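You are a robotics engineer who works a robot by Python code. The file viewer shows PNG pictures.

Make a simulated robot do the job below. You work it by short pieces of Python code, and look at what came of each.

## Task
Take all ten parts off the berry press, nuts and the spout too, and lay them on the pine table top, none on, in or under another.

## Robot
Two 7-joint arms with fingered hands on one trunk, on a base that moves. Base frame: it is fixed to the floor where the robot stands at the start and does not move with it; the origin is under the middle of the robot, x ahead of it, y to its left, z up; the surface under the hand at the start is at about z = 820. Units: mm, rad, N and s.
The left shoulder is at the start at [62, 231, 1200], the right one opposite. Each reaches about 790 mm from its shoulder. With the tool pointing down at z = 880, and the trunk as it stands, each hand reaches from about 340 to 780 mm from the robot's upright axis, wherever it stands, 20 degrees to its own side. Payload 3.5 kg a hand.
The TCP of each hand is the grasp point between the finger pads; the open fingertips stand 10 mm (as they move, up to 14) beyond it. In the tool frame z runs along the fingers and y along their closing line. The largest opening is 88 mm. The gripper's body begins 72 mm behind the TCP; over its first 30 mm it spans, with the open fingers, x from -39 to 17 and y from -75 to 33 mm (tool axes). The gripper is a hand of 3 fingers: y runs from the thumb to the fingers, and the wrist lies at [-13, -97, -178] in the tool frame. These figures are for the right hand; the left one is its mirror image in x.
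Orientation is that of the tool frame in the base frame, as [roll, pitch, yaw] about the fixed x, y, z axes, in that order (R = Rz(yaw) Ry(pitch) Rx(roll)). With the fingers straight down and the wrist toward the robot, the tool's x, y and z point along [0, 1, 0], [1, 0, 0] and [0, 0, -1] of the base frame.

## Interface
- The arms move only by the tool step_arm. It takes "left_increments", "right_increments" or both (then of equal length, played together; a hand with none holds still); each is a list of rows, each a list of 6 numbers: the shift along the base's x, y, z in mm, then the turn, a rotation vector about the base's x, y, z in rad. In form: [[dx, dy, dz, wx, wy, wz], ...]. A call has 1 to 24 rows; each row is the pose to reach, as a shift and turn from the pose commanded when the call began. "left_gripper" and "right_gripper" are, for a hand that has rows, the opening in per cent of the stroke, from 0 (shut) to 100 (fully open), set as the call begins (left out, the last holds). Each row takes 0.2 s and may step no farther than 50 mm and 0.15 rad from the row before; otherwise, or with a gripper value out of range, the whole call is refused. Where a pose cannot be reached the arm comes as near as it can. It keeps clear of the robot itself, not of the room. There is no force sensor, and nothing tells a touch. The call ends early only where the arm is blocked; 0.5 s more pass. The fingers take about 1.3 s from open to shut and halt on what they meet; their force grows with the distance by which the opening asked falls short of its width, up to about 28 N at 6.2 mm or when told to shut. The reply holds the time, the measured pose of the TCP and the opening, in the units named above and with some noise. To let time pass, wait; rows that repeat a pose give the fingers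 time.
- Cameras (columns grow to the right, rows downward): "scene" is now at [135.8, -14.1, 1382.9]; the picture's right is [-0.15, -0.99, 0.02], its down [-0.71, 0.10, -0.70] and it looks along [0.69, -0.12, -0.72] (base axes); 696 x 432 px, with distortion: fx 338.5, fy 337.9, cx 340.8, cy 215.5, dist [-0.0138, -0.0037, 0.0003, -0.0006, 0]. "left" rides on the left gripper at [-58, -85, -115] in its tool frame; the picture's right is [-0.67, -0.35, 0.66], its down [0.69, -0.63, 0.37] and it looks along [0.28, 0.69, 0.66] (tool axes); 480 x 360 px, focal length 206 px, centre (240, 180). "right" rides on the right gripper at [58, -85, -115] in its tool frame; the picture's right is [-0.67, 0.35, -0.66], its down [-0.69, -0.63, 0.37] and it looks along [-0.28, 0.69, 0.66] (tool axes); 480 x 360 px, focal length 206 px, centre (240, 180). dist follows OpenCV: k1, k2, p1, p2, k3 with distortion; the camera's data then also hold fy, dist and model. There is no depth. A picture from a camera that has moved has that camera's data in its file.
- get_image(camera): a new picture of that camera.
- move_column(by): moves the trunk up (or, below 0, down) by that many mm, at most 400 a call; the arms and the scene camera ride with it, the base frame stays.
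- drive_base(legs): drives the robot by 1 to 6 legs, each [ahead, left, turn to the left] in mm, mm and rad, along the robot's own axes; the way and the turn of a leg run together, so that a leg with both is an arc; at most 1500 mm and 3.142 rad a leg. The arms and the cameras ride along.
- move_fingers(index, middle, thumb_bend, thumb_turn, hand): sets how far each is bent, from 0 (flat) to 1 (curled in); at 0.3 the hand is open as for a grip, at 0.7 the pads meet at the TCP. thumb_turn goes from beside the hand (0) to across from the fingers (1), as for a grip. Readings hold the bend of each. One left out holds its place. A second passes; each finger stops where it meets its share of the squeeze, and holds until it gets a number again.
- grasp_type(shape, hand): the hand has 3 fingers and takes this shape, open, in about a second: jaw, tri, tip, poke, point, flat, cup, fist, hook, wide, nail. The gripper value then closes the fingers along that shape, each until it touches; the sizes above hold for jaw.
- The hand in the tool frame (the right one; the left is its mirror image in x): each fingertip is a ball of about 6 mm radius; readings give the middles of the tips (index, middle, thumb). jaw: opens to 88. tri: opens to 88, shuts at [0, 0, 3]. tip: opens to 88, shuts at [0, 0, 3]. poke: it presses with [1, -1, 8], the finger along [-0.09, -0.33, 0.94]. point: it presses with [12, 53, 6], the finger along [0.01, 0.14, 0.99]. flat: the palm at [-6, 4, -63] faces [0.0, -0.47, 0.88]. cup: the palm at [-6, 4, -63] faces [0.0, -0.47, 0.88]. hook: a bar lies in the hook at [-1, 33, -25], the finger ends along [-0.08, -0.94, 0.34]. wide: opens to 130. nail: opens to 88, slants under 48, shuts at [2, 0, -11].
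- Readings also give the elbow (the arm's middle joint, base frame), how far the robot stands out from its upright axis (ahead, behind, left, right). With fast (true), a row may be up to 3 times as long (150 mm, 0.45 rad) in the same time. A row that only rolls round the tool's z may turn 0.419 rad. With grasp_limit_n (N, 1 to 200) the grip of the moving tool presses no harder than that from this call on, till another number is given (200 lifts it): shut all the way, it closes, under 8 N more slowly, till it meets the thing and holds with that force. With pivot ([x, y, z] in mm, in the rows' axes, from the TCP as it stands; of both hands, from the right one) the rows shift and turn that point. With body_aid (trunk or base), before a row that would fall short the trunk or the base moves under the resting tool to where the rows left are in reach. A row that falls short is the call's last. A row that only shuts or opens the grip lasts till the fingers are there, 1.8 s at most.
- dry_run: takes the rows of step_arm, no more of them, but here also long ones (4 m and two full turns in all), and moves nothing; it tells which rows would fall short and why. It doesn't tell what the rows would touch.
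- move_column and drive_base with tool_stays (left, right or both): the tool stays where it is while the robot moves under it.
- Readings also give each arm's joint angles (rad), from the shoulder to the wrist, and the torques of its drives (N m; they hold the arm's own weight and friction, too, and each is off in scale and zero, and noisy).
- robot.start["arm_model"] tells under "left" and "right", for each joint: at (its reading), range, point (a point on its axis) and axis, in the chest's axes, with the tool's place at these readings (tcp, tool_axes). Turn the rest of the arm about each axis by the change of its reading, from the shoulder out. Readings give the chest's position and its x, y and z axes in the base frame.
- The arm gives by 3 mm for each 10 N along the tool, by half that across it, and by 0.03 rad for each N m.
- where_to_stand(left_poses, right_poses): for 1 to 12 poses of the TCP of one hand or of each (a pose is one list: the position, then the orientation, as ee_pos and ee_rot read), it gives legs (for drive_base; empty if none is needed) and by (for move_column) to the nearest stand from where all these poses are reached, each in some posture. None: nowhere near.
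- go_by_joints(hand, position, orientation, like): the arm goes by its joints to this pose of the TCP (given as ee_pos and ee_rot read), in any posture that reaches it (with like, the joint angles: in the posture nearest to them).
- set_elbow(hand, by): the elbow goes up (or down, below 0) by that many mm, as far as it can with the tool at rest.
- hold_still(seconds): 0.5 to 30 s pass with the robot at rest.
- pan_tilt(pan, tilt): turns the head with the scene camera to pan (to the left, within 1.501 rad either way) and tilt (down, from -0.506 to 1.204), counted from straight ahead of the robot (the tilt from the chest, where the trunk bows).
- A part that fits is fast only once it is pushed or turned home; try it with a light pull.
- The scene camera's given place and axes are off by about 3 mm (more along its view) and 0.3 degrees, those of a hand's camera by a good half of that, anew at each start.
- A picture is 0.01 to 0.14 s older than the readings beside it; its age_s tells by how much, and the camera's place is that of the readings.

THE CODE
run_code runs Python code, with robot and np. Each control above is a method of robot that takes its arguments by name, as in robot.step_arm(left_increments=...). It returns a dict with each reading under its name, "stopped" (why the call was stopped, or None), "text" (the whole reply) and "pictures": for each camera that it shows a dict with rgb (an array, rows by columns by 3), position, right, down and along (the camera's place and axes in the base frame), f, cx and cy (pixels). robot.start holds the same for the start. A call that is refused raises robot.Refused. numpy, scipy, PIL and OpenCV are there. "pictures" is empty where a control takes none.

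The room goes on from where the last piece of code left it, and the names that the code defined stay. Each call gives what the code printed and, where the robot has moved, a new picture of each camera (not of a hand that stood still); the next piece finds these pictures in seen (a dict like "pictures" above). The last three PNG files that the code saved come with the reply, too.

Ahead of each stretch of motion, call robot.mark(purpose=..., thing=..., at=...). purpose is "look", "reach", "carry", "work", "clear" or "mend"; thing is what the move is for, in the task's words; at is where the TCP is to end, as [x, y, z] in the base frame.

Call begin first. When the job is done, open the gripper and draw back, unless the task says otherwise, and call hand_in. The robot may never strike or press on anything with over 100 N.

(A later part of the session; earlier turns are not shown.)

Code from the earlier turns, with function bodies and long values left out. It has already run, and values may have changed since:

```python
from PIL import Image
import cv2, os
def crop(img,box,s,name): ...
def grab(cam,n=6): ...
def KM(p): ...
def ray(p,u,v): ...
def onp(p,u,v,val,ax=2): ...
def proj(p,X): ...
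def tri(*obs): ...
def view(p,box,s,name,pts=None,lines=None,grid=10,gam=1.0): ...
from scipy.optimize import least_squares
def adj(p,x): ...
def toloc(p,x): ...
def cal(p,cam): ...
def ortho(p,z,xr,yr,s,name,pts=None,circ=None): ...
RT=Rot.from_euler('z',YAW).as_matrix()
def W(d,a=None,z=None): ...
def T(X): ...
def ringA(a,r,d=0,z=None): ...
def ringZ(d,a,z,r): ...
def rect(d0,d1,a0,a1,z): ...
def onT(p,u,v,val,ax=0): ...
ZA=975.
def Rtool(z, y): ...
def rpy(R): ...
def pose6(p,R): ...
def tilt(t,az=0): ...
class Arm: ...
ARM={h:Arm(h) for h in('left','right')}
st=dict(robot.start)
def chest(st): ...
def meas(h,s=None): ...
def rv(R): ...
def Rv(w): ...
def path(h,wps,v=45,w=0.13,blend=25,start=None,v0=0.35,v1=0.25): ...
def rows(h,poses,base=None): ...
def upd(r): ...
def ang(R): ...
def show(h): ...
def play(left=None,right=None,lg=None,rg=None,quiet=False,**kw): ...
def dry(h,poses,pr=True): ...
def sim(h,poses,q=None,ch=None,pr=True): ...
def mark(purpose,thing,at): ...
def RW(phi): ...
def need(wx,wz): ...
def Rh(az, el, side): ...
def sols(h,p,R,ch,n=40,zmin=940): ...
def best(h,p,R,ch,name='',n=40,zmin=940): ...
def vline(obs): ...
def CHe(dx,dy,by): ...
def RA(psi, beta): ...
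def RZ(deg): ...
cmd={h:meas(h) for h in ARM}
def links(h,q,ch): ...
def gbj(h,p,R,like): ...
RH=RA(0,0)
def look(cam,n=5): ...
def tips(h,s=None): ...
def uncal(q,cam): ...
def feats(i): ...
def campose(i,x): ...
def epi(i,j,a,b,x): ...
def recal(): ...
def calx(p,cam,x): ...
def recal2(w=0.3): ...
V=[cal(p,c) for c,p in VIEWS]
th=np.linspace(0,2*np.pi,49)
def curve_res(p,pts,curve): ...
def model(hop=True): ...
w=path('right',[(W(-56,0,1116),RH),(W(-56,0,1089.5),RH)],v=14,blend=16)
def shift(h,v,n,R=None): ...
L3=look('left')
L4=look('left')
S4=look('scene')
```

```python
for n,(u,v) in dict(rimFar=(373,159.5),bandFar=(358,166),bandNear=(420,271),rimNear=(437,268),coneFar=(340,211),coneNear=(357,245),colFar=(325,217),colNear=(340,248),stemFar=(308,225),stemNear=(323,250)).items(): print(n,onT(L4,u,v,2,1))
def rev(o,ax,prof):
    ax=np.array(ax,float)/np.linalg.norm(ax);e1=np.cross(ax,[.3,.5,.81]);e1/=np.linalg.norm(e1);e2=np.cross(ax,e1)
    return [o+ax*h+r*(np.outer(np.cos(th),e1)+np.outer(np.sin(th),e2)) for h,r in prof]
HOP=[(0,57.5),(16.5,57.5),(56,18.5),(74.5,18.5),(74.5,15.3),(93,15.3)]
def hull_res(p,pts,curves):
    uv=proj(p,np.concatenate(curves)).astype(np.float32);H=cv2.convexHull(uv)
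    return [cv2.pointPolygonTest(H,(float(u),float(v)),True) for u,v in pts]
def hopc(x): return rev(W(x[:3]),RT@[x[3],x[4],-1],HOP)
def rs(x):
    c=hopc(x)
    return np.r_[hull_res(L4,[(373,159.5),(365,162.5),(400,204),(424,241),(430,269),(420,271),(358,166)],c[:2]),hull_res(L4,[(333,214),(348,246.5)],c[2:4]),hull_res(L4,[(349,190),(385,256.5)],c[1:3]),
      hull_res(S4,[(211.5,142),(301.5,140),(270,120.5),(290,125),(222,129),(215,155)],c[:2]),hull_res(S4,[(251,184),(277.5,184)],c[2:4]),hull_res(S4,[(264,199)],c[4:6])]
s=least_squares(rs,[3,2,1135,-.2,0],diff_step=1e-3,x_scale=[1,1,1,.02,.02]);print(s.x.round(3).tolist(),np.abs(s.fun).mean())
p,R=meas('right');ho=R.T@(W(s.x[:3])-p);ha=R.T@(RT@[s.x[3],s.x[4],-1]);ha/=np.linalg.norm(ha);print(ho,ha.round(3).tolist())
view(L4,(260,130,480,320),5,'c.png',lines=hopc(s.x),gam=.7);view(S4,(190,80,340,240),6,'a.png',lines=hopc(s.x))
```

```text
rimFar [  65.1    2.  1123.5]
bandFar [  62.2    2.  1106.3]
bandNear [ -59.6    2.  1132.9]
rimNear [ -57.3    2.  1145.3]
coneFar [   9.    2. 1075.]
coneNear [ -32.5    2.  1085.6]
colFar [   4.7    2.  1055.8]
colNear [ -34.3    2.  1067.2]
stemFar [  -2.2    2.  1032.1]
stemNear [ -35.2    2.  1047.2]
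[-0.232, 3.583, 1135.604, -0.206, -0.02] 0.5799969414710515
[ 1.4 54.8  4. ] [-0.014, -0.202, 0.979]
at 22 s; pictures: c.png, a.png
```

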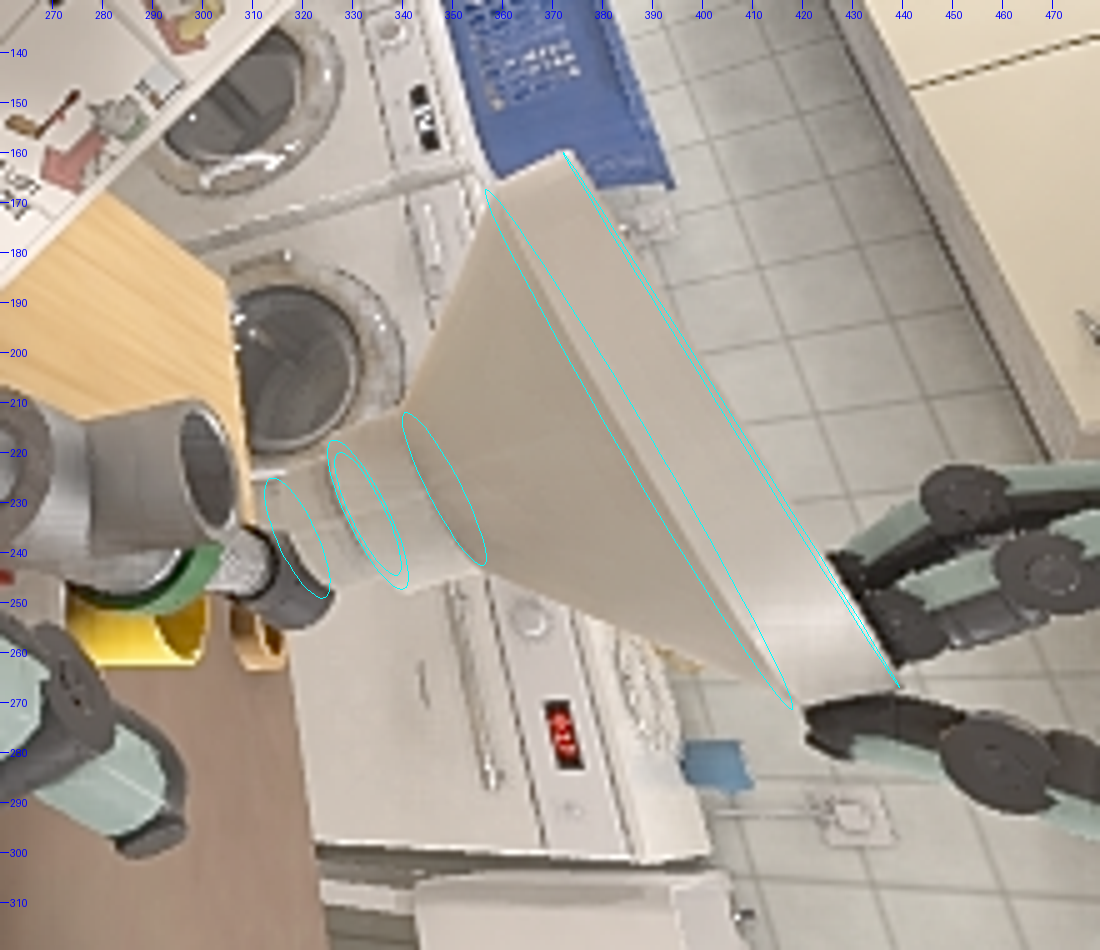

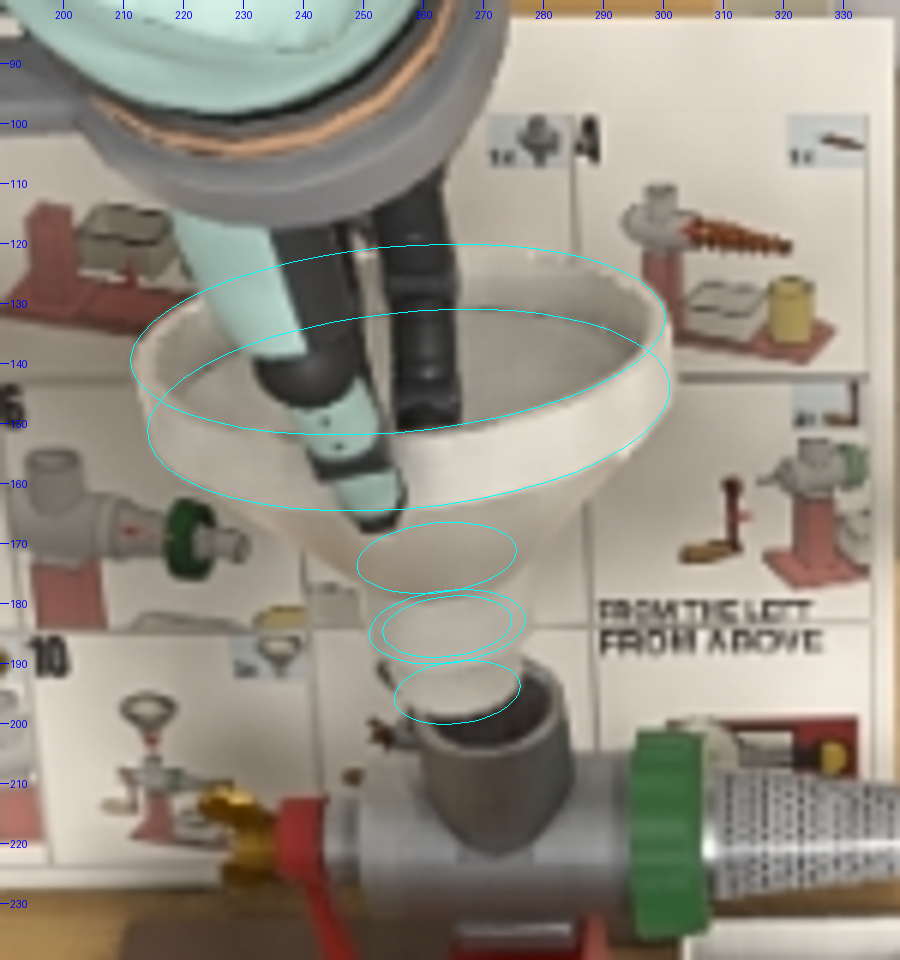

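```python
def align(a,b):
    c=np.cross(a,b);n=np.linalg.norm(c);return Rv(c/n*np.arctan2(n,a@b)) if n>1e-9 else np.eye(3)
def hop_place(center,yaw,ho,ha,dz=0):
    e=np.radians(28.6);ax=RZ(yaw)@RT@[0,np.cos(e),-np.sin(e)]
    R0_=RZ(yaw)@RA(0,61.4);R=align(R0_@ha,ax)@R0_
    return W(center[0],center[1],878.4+dz)-R@ho,R
pp,Rp=hop_place((228,-245),-10,ho,ha);print(T(pp),RT.T@Rp)
hc=rev(pp+Rp@ho,Rp@ha,HOP);print(T(np.concatenate(hc)).min(0),T(np.concatenate(hc)).max(0))
view(V[5],(60,20,280,240),5,'a.png',lines=hc+[rect(91,311,-503,-122,820)])
mid=(W(20,-235,1135),RA(0,15))
w1=path('right',[(W(-45,-90,1155),RA(0,3)),mid],blend=80)
dry('right',w1);o=sim('right',w1[::2])
w2=path('right',[(pp+[0,0,110],Rp),(pp,Rp)],start=mid,blend=80)
o=sim('right',[mid]+w2[::2],q=o[-1][0],ch=CHe(33,-91,-150))
```

```text
[ 175.3 -230.   873.7] [[ 0.1  0.9  0.3]
 [ 0.5 -0.3  0.8]
 [ 0.9  0.1 -0.5]]
[ 171.2 -273.9  820. ] [ 287.3 -156.9  928.9]
8 every row is in reach
[ -53.5  -20.4 1143. ] [2.04, 0.66, -1.38, 1.74, -2.39, 1.87, -2.1] 0.0 0.0 [-165.2 -322.2 1323.9]
[ -38.   -93.  1149.2] [1.99, 0.93, -1.37, 1.91, -2.33, 1.75, -2.1] 0.0 0.0 [-177.6 -402.6 1321.5]
[  -9.5 -169.1 1144.1] [1.85, 1.19, -1.32, 1.98, -2.25, 1.56, -2.16] 0.0 0.0 [-205.8 -480.1 1298.7]
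[  13.9 -221.5 1136.9] [1.74, 1.34, -1.28, 1.96, -2.15, 1.38, -2.24] 0.0 0.0 [-232.1 -520.8 1281.6]
[  20. -235. 1135.] [2.17, 1.45, -1.17, 1.84, -2.02, 1.74, -2.52] 0.0 0.0 [-208.8 -518.  1182.5]
[  31.2 -234.6 1124.1] [2.11, 1.47, -1.16, 1.86, -2.0, 1.64, -2.44] 0.0 0.0 [-209.9 -524.1 1173.8]
[  71.1 -233.3 1085.2] [1.88, 1.51, -1.1, 1.91, -2.0, 1.29, -2.16] 0.0 0.0 [-211.7 -541.  1141.8]
[ 114.3 -231.9 1043.2] [1.66, 1.51, -1.07, 1.91, -2.09, 0.92, -1.82] 0.0 0.0 [-208.8 -549.6 1109.3]
[ 157.2 -230.5  991.6] [1.41, 1.42, -1.02, 1.84, -2.38, 0.62, -1.38] 0.0 0.0 [-196.1 -547.8 1062.9]
[ 175.3 -230.   915.6] [1.12, 1.25, -0.85, 1.75, -2.71, 0.51, -1.16] 0.0 0.0 [-191.6 -539.9  989.5]
[ 175.3 -230.   873.7] [0.96, 1.14, -0.72, 1.71, -2.75, 0.5, -1.27] 0.1 0.0 [-198.7 -532.   944.1]
at 22 s; pictures: scene, a.png
```

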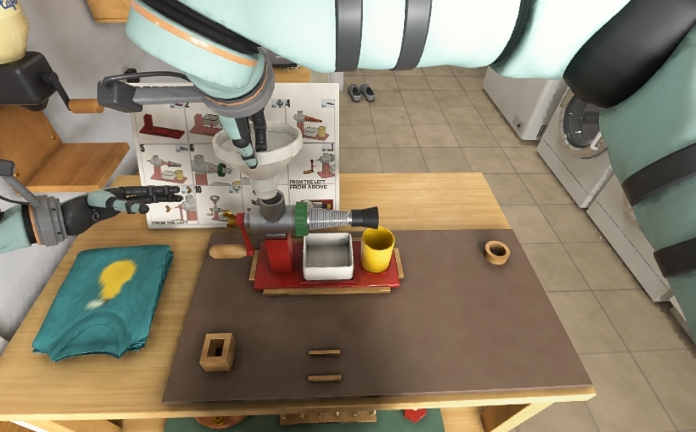

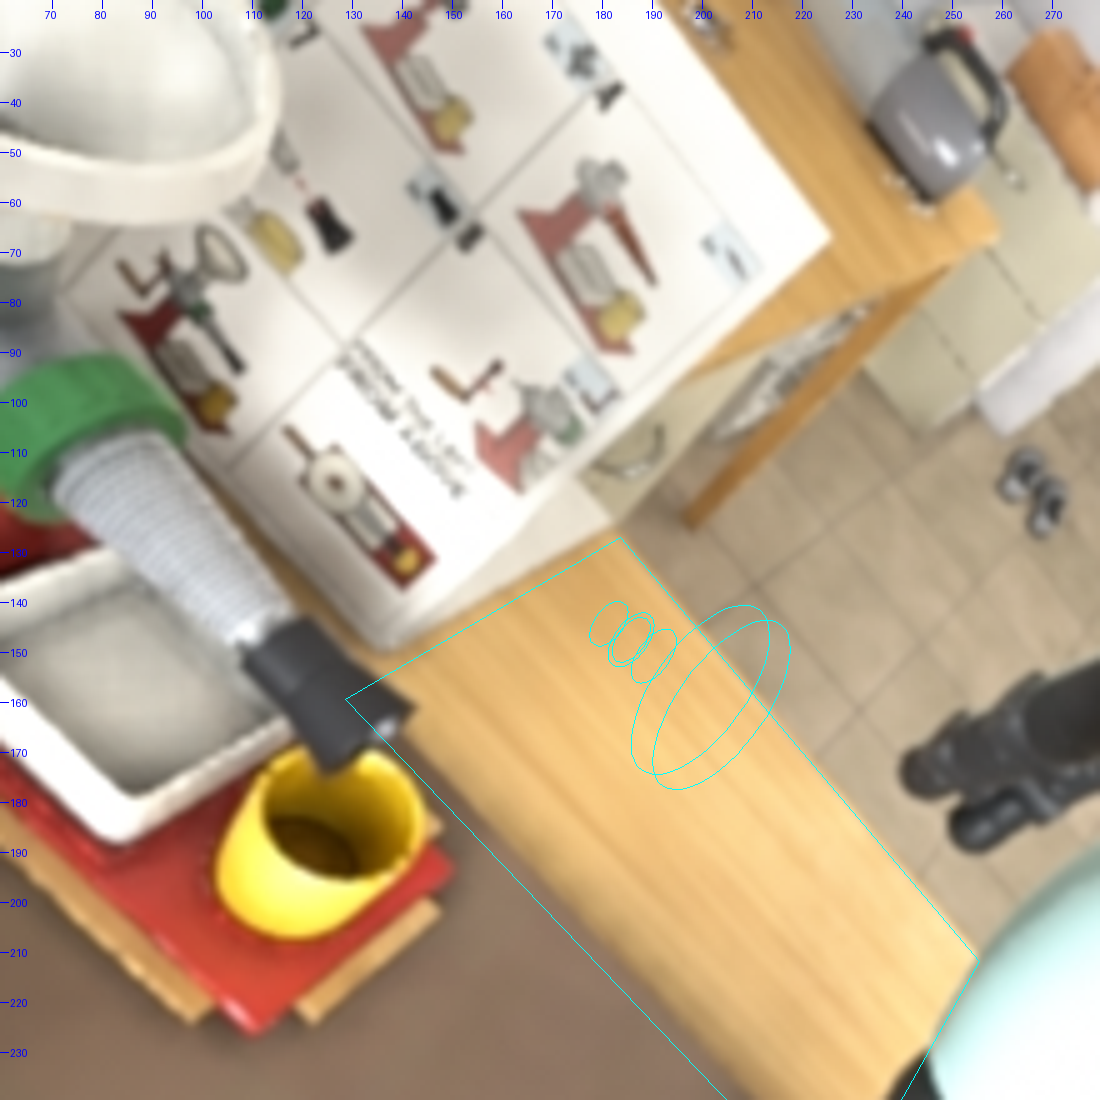

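```python
mark('carry','hopper',pp)
play(right=w1)
r=upd(robot.move_column(by=-150,tool_stays='both')); print(r['text']); show('right'); show('left')
```

```text
right T [  22.7 -232.5 1132.1] err [ 2.7  2.5 -2.9] rot err [-0.   0.1 -0.2] grip 0.3 q [1.58, 1.33, -1.08, 1.93, -2.2, 1.46, -2.32] elbow [-230.5 -530.1 1251.8] t 24.5
time: 27.2
left_ee_pos: [552.5, 97.6, 1050.4]
left_ee_rot: [-1.569, 1.051, 3.031]
left_grip_width: 88.0
left_shape: jaw
left_bend: [0.3, 0.3, 0.3, 0.97]
left_fingertips: [[-5.3, 49.0, 2.3], [8.9, 50.0, 3.1], [-0.3, -49.5, 1.3]]
left_joint angles: [2.515, 1.751, -2.295, 2.007, -2.88, -0.595, 0.602]
left_joint torques: [9.93, -5.36, 5.12, -1.52, 0.21, 0.0, -0.11]
left_elbow: [229.6, 410.2, 1154.3]
left hand out of reach, approached as far as the arm can: row 1
right_ee_pos: [563.9, -288.3, 1133.8]
right_ee_rot: [-3.14, -0.261, 1.456]
right_grip_width: 0.3
right_shape: jaw
right_bend: [0.69, 0.71, 0.7, 1.0]
right_fingertips: [[5.2, 2.9, 4.2], [-8.7, 4.2, 3.2], [2.5, -6.4, 2.3]]
right_joint angles: [2.066, 1.408, -0.969, 1.838, -2.129, 1.89, -2.576]
right_joint torques: [8.7, 2.13, 3.35, -3.07, -0.6, -0.33, -0.08]
right_elbow: [321.4, -543.4, 1161.6]
trunk travel left (down, up): [-118.0, 336.0]
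robot x, y, heading: [33.4, -90.9, -0.004]
stands out: [581.0, 252.0, 578.0, 521.0]
chest position: [90.2, -89.7, 1033.3]
chest axes: [[0.9563, 0.0, -0.2923], [-0.0001, 1.0, -0.0003], [0.2923, 0.0003, 0.9563]]
head pan, tilt: [-0.154, 0.688]
right T [  22.  -232.4 1133.8] err [ 2.   2.6 -1.2] rot err [-0.   0.1 -0.2] grip 0.3 q [2.07, 1.41, -0.97, 1.84, -2.13, 1.89, -2.58] elbow [-190.6 -512.9 1161.6] t 27.2
left T [ -32.4  149.8 1050.4] err [-0.4 -0.2  0.4] rot err [-0.1 -0.2 -0. ] grip 88.0 q [2.52, 1.75, -2.29, 2.01, -2.88, -0.59, 0.6] elbow [-388.1  424.5 1154.3] t 27.2
at 27 s; pictures: scene, right
```

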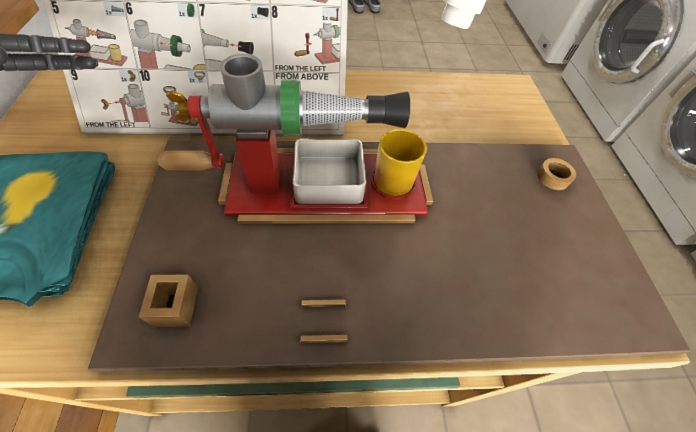

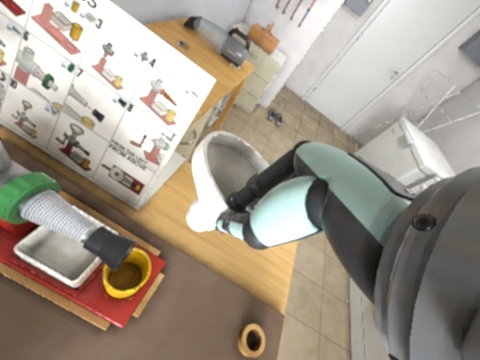

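```python
cmd={h:meas(h) for h in ARM}
w2=path('right',[(pp+[0,0,120],Rp),(pp+[0,0,25],Rp)],blend=90)
dry('right',w2+[(pp,Rp)])
play(right=w2)
S5=look('scene');R5=look('right');p,R=meas('right');hc=rev(p+R@ho,R@ha,HOP);print(st['right_fingertips'])
view(S5,(330,0,520,130),7,'a.png',lines=hc);view(R5,(150,100,330,280),6,'b.png',lines=hc,gam=1.6)
```

```text
12 every row is in reach
right T [ 173.7 -230.3  897.2] err [-1.6 -0.3 -1.5] rot err [-0.1 -0.2 -0. ] grip 0.3 q [0.95, 1.16, -0.61, 1.78, -2.68, 0.6, -1.4] elbow [-199.1 -539.9  941.3] t 29.9
[[5.2, 2.9, 4.2], [-8.7, 4.2, 3.2], [1.0, -5.7, 2.3]]
at 30 s; pictures: scene, right, a.png, b.png
```

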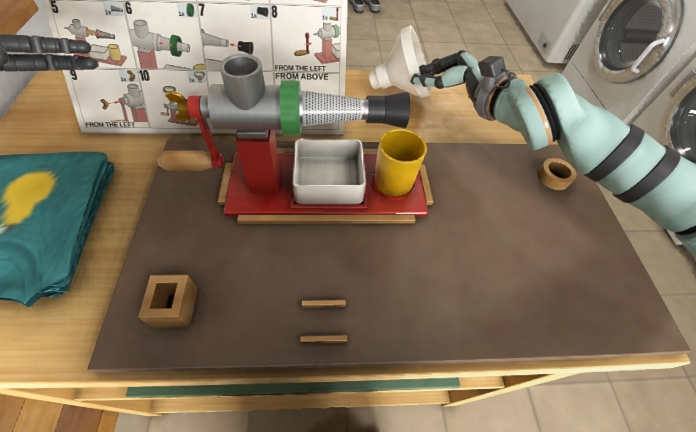

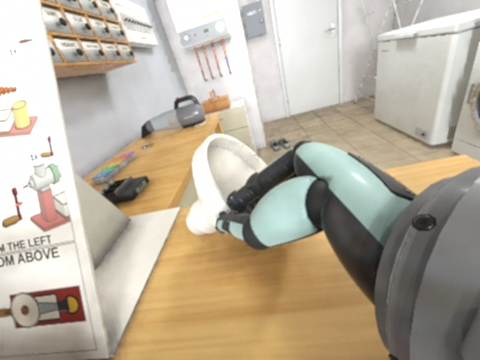

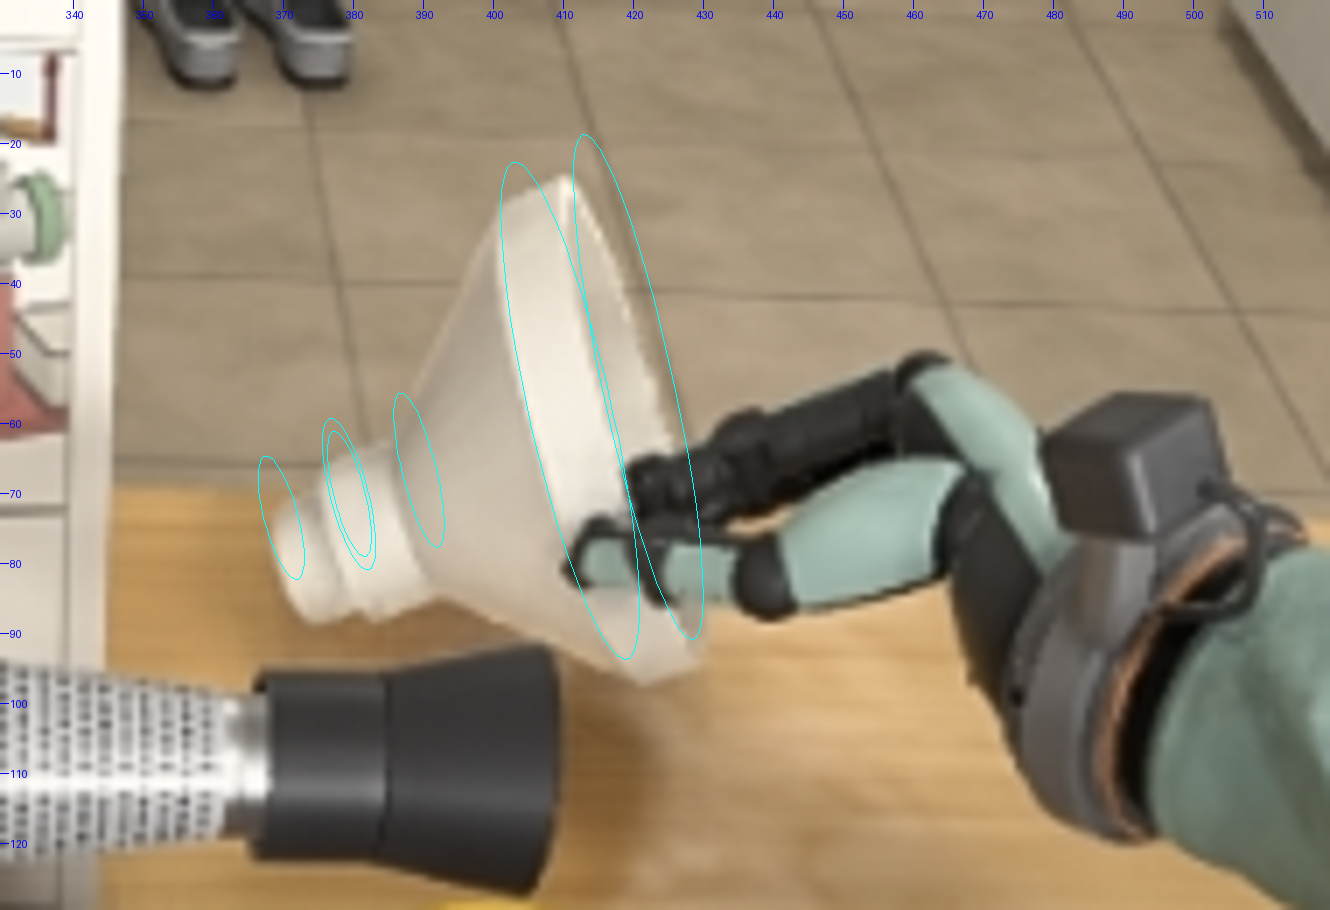

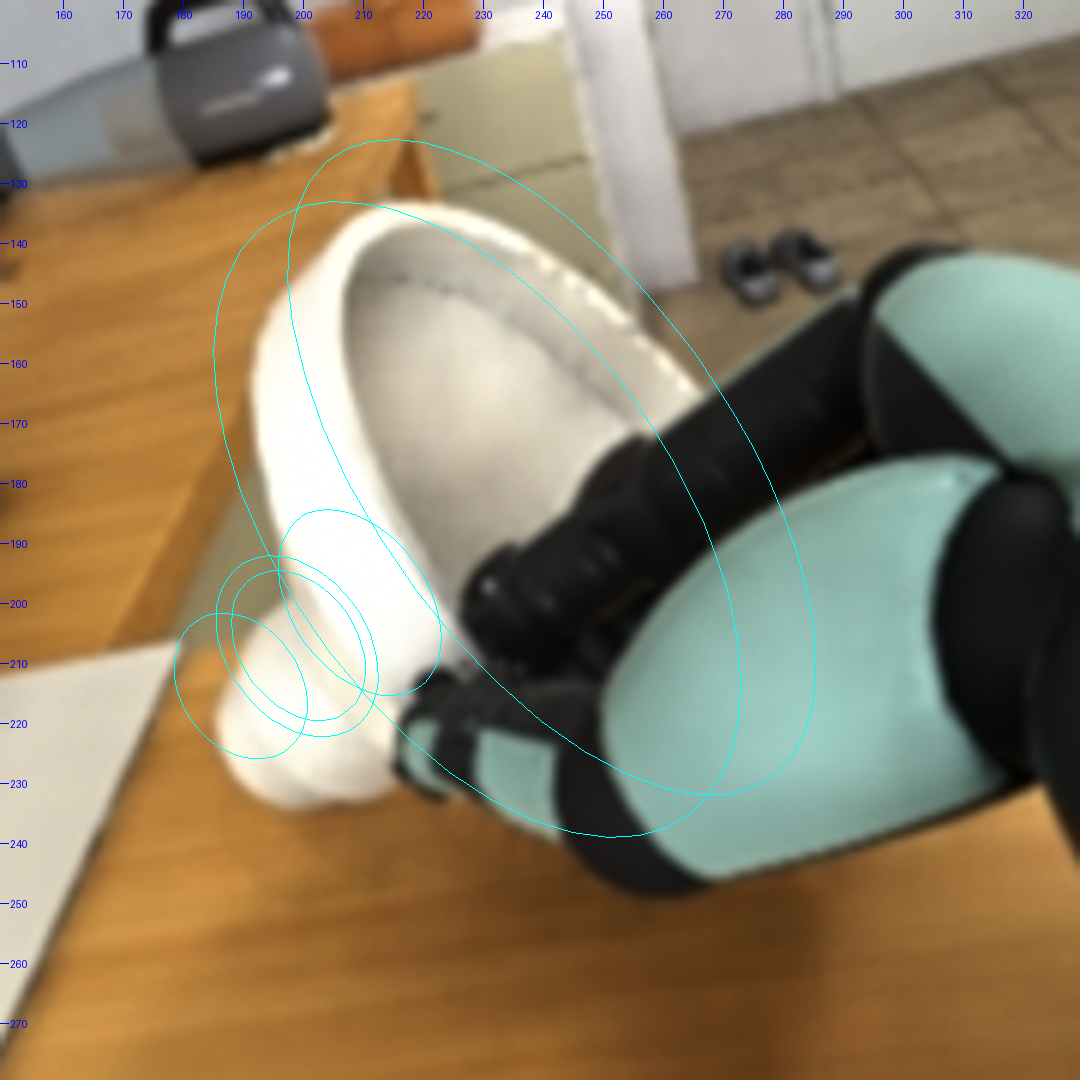

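```python
def hopc(x): return rev(W(x[:3]),RT@[x[3],1,x[4]],HOP)
def rs(x):
    c=hopc(x)
    return np.r_[hull_res(S5,[(410,24.5),(402,28.5),(417,38),(423,56),(429.5,93),(421.5,97.3)],c[:2]),hull_res(S5,[(395,43),(405,90.5)],c[1:3]),hull_res(S5,[(380,63.7),(387,87)],c[2:4]),hull_res(S5,[(368.2,76),(371,84),(375,88.5)],c[4:6]),
      hull_res(R5,[(218,133),(205,138.5),(193,154),(191.5,168),(196,190),(240,140.5),(262,160)],c[:2]),hull_res(R5,[(185.5,219),(190,230),(198,234.3)],c[4:6]),hull_res(R5,[(192,203.5),(210,233)],c[2:4])]
o0=T(p+R@ho);a0=RT.T@R@ha
s=least_squares(rs,[*o0,a0[0]/a0[1],a0[2]/a0[1]],diff_step=1e-3,x_scale=[1,1,1,.02,.02]);print(o0,s.x.round(3).tolist(),np.abs(s.fun).mean(),np.degrees(np.arctan2(-s.x[4],np.hypot(1,s.x[3]))))
c=hopc(s.x);print('lowest band, stem',c[1][:,2].min(),c[5][:,2].min())
ho=R.T@(W(s.x[:3])-p);ha=R.T@(RT@[s.x[3],1,s.x[4]]);ha/=np.linalg.norm(ha);print(ho,ha.round(3).tolist())
view(S5,(330,0,520,130),6,'a.png',lines=c);view(R5,(150,100,330,280),5,'b.png',lines=c,gam=1.6)
# table height from the back edge corner, seen from the old and the new head place
for k,o in dict(tBR=[(V[0],507,162.3),(V[3],484,171.3),(S5,526,74.5)],tFR=[(V[0],631,361),(V[3],594,388),(S5,689,353)]).items(): print(k,[onT(*x,820,2) for x in o])
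```

```text
[ 226.3 -245.3  902.1] [228.167, -246.788, 893.369, 0.121, -0.619] 0.7578964509737076 31.582797933695336
lowest band, stem 835.7994636795905 831.6428848771975
[-6.8 56.2  7.4] [-0.065, -0.249, 0.966]
tBR [array([ 310.6, -505.9,  820. ]), array([ 309.9, -515. ,  820. ]), array([ 309.8, -498.6,  820. ])]
tFR [array([-237.2, -509.6,  820. ]), array([-235.4, -510.4,  820. ]), array([-234.1, -511.4,  820. ])]
at 30 s; pictures: a.png, b.png
```

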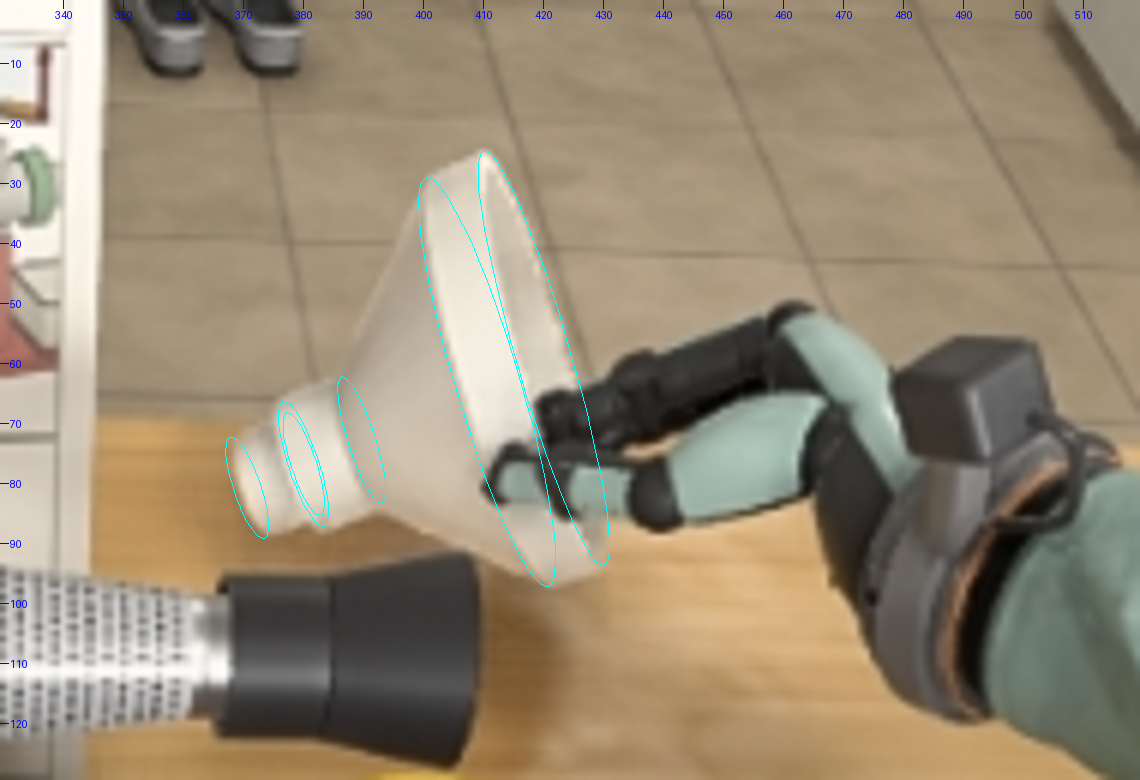

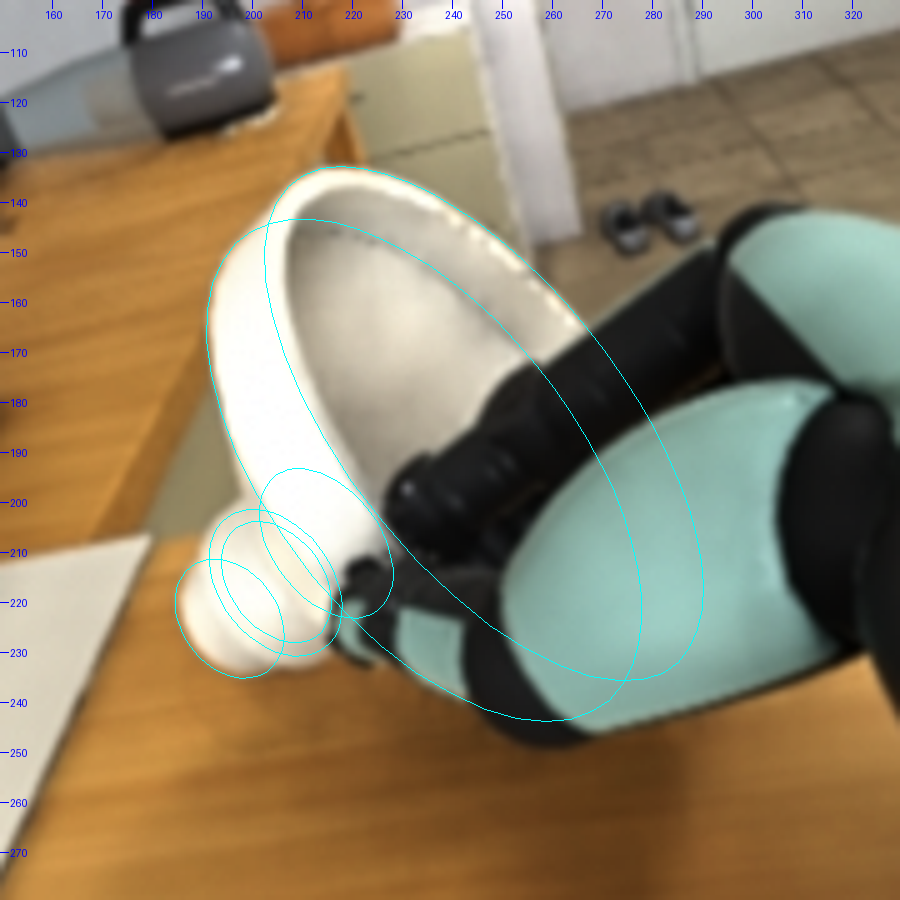

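```python
play(right=path('right',[(cmd['right'][0]+[0,0,-20],cmd['right'][1])],v=8))
Sa=look('scene',3)
mark('clear','hopper',cmd['right'][0]-cmd['right'][1][:,2]*45)
play(right=[cmd['right']]*3,rg=25)
Sb=look('scene',3)
play(right=path('right',[(cmd['right'][0]-cmd['right'][1][:,2]*45,cmd['right'][1])],v=25))
S6=look('scene',3)
Image.fromarray(np.hstack([x['rgb'][0:130,340:480] for x in(Sa,Sb,S6)])).resize((1470,455),Image.BICUBIC).save('a.png')
```

```text
right T [ 175.  -229.4  878. ] err [-0.3  0.6 -0.7] rot err [-0.1 -0.2 -0. ] grip 0.3 q [0.92, 1.13, -0.61, 1.76, -2.71, 0.57, -1.39] elbow [-202.8 -535.5  927.7] t 31.4
right T [ 174.9 -229.4  878.1] err [-0.4  0.5 -0.6] rot err [-0.1 -0.2 -0. ] grip 23.3 q [0.92, 1.13, -0.61, 1.76, -2.71, 0.57, -1.39] elbow [-202.8 -535.5  927.7] t 33.1
right T [ 159.6 -268.1  897.5] err [-0.  -1.3 -1.8] rot err [-0.1 -0.2 -0. ] grip 23.3 q [0.86, 1.28, -0.56, 1.82, -2.58, 0.5, -1.38] elbow [-226.4 -562.   959.1] t 34.4
at 34 s; pictures: scene, right, a.png
```

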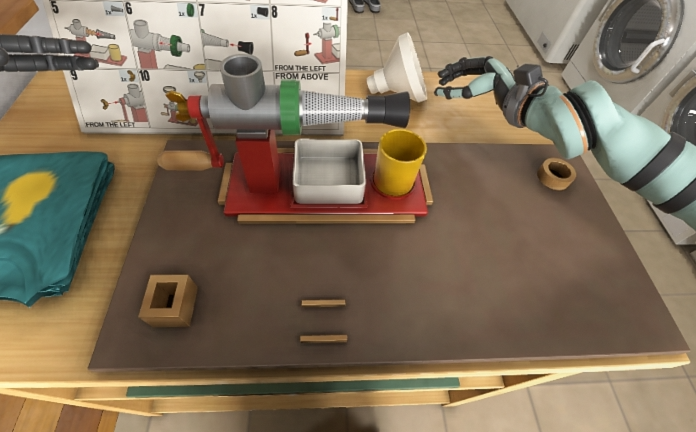

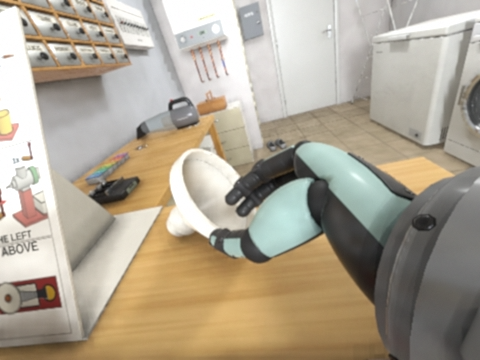

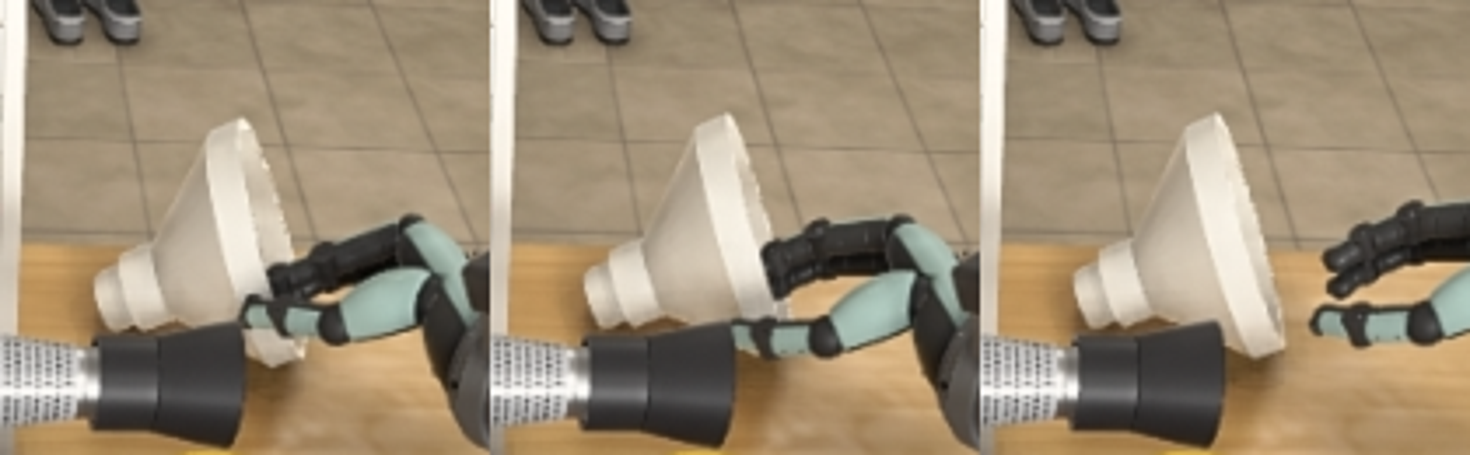

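```python
L6=look('left',12)
def sheet(p,name,s=3,ar=(-125,300),hr=(0,300)):
    o=np.array([112,0,835.]);e=np.array([274,0,1077.])-o;e/=np.linalg.norm(e)
    A,H=np.meshgrid(np.arange(ar[1],ar[0],-1/s),np.arange(hr[1],hr[0],-1/s))
    X=W(o+H.reshape(-1,1)*e+A.reshape(-1,1)*np.array([0,1,0]));uv=proj(p,X).astype(np.float32).reshape(*A.shape,2)
    Image.fromarray(cv2.remap(p['rgb'],uv[...,0],uv[...,1],cv2.INTER_LANCZOS4)).save(name)
sheet(L6,'a.png',3.3);sheet(look('scene',10),'b.png',3.3,hr=(0,200))
wl=path('left',[(W(-5,118,985),RW(-88)),(W(0,105,ZA),RW(-90))],blend=30)
dry('left',wl+[(W(0,76,ZA),RW(f)) for f in range(-90,71,10)])
wr=path('right',[(W(70,-290,985),RA(40,80)),(W(0,-205,ZA),RA(100,90))],blend=80)
dry('right',wr[::2]+[(W(0,-143,ZA),RA(f,90)) for f in range(100,-51,-15)])
```

```text
23 left hand would fall short: row 23 (row 23: joint 7 at its end (1 is at the shoulder); short by 1.0 mm and 0.087 rad; another posture of the arm reaches the last pose; with body_aid the robot looks for a place from which the rows are in reach)
20 every row is in reach
at 34 s; pictures: scene, a.png, b.png
```

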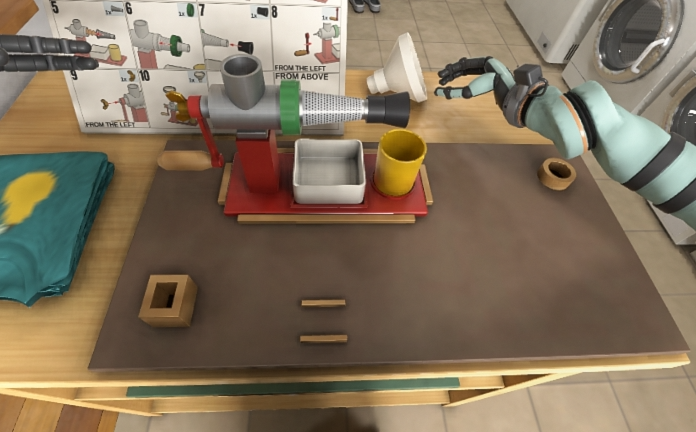

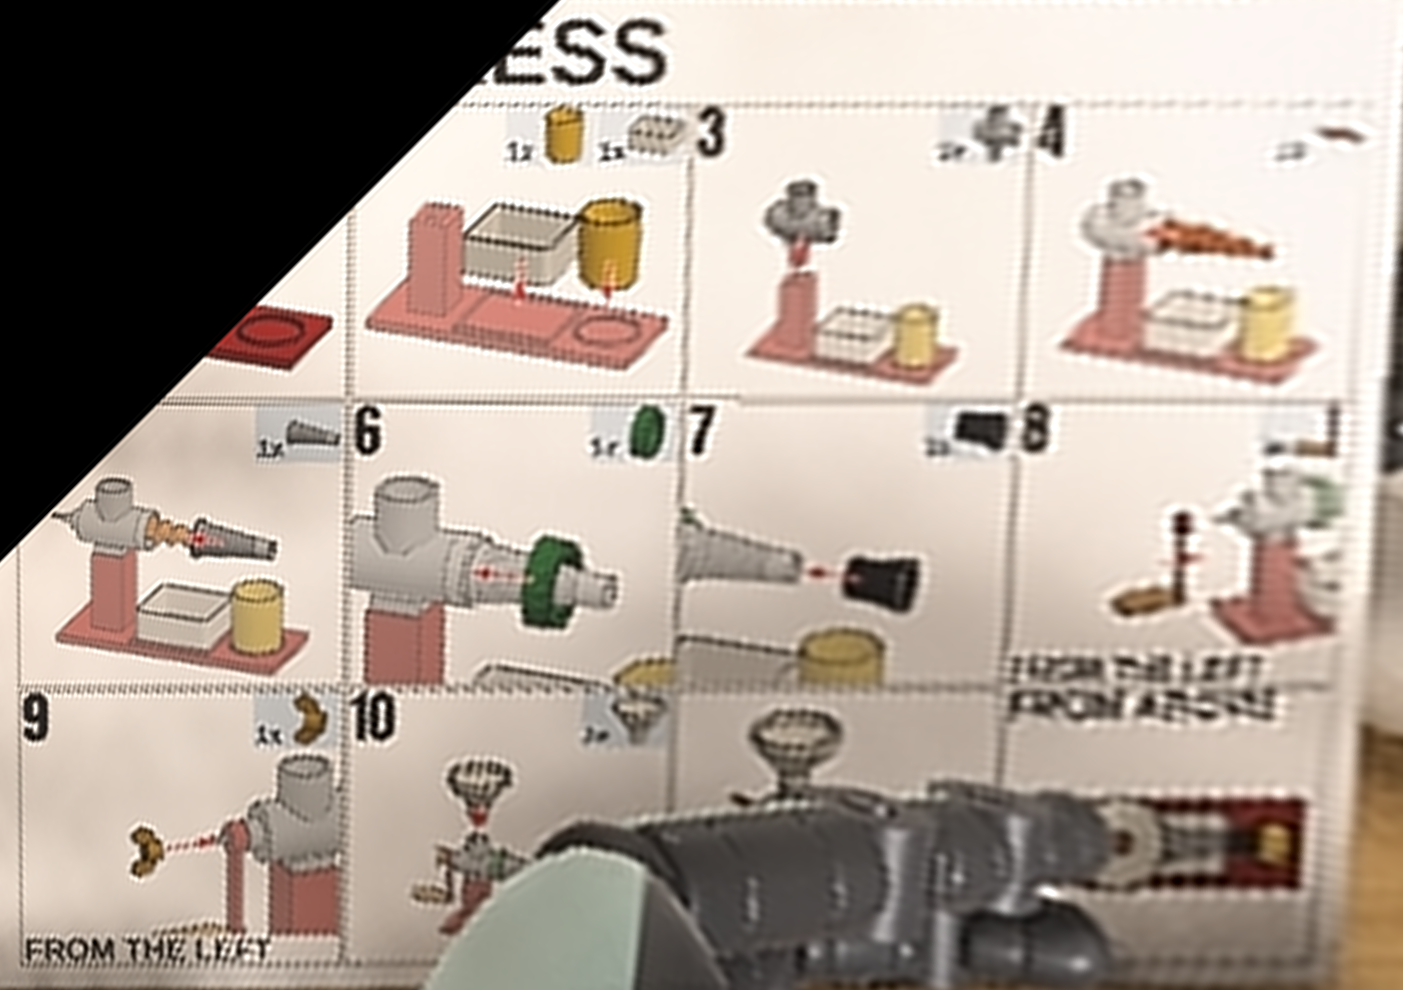

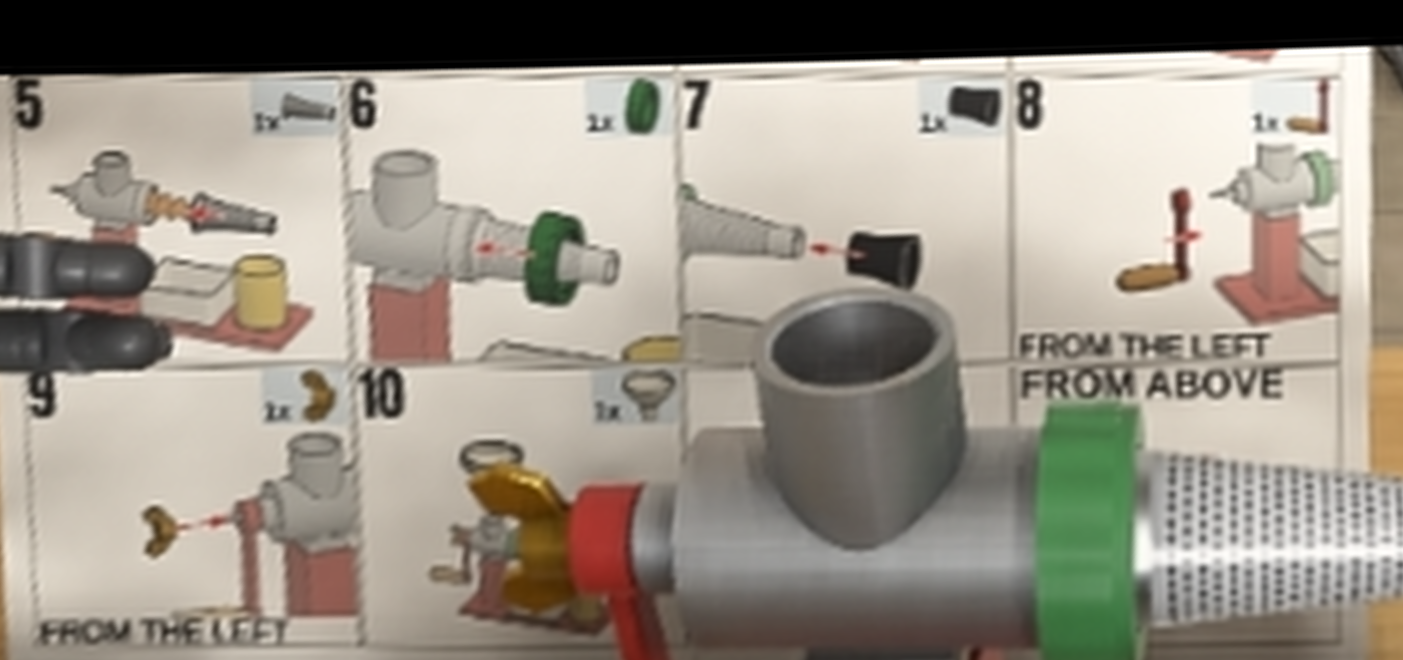

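```python
mark('reach','wing nut',W(0,105,ZA))
play(left=wl,right=wr,lg=45,rg=62)
L7=look('left',8);R7=look('right',8);S7=look('scene',8)
view(L7,(190,150,330,290),9,'a.png',lines=model(False)[:10]+[W([[0,60,ZA],[0,100,ZA]])],pts=tips('left'),gam=.7)
view(R7,(120,130,300,290),7,'b.png',lines=model(False)[:10],pts=tips('right'),gam=.7)
view(S7,(110,40,460,200),4,'c.png',lines=model(False)[:10],pts=tips('right')+tips('left'))
```

```text
left T [  1.9 105.5 974.3] err [ 1.9  0.5 -0.7] rot err [ 0.1  0.4 -0. ] grip 39.2 q [1.71, 1.53, -1.73, 1.98, -1.89, -0.59, -0.96] elbow [-319.5  421.6 1091.2] t 38.1
right T [  -0.3 -205.   975.2] err [-0.3  0.   0.2] rot err [-0.2 -0.2  0.1] grip 57.7 q [1.22, 1.48, -0.74, 1.86, -1.09, 1.31, -1.2] elbow [-217.7 -567.5 1044.2] t 38.1
at 38 s; pictures: scene, right, left, a.png, b.png, c.png
```

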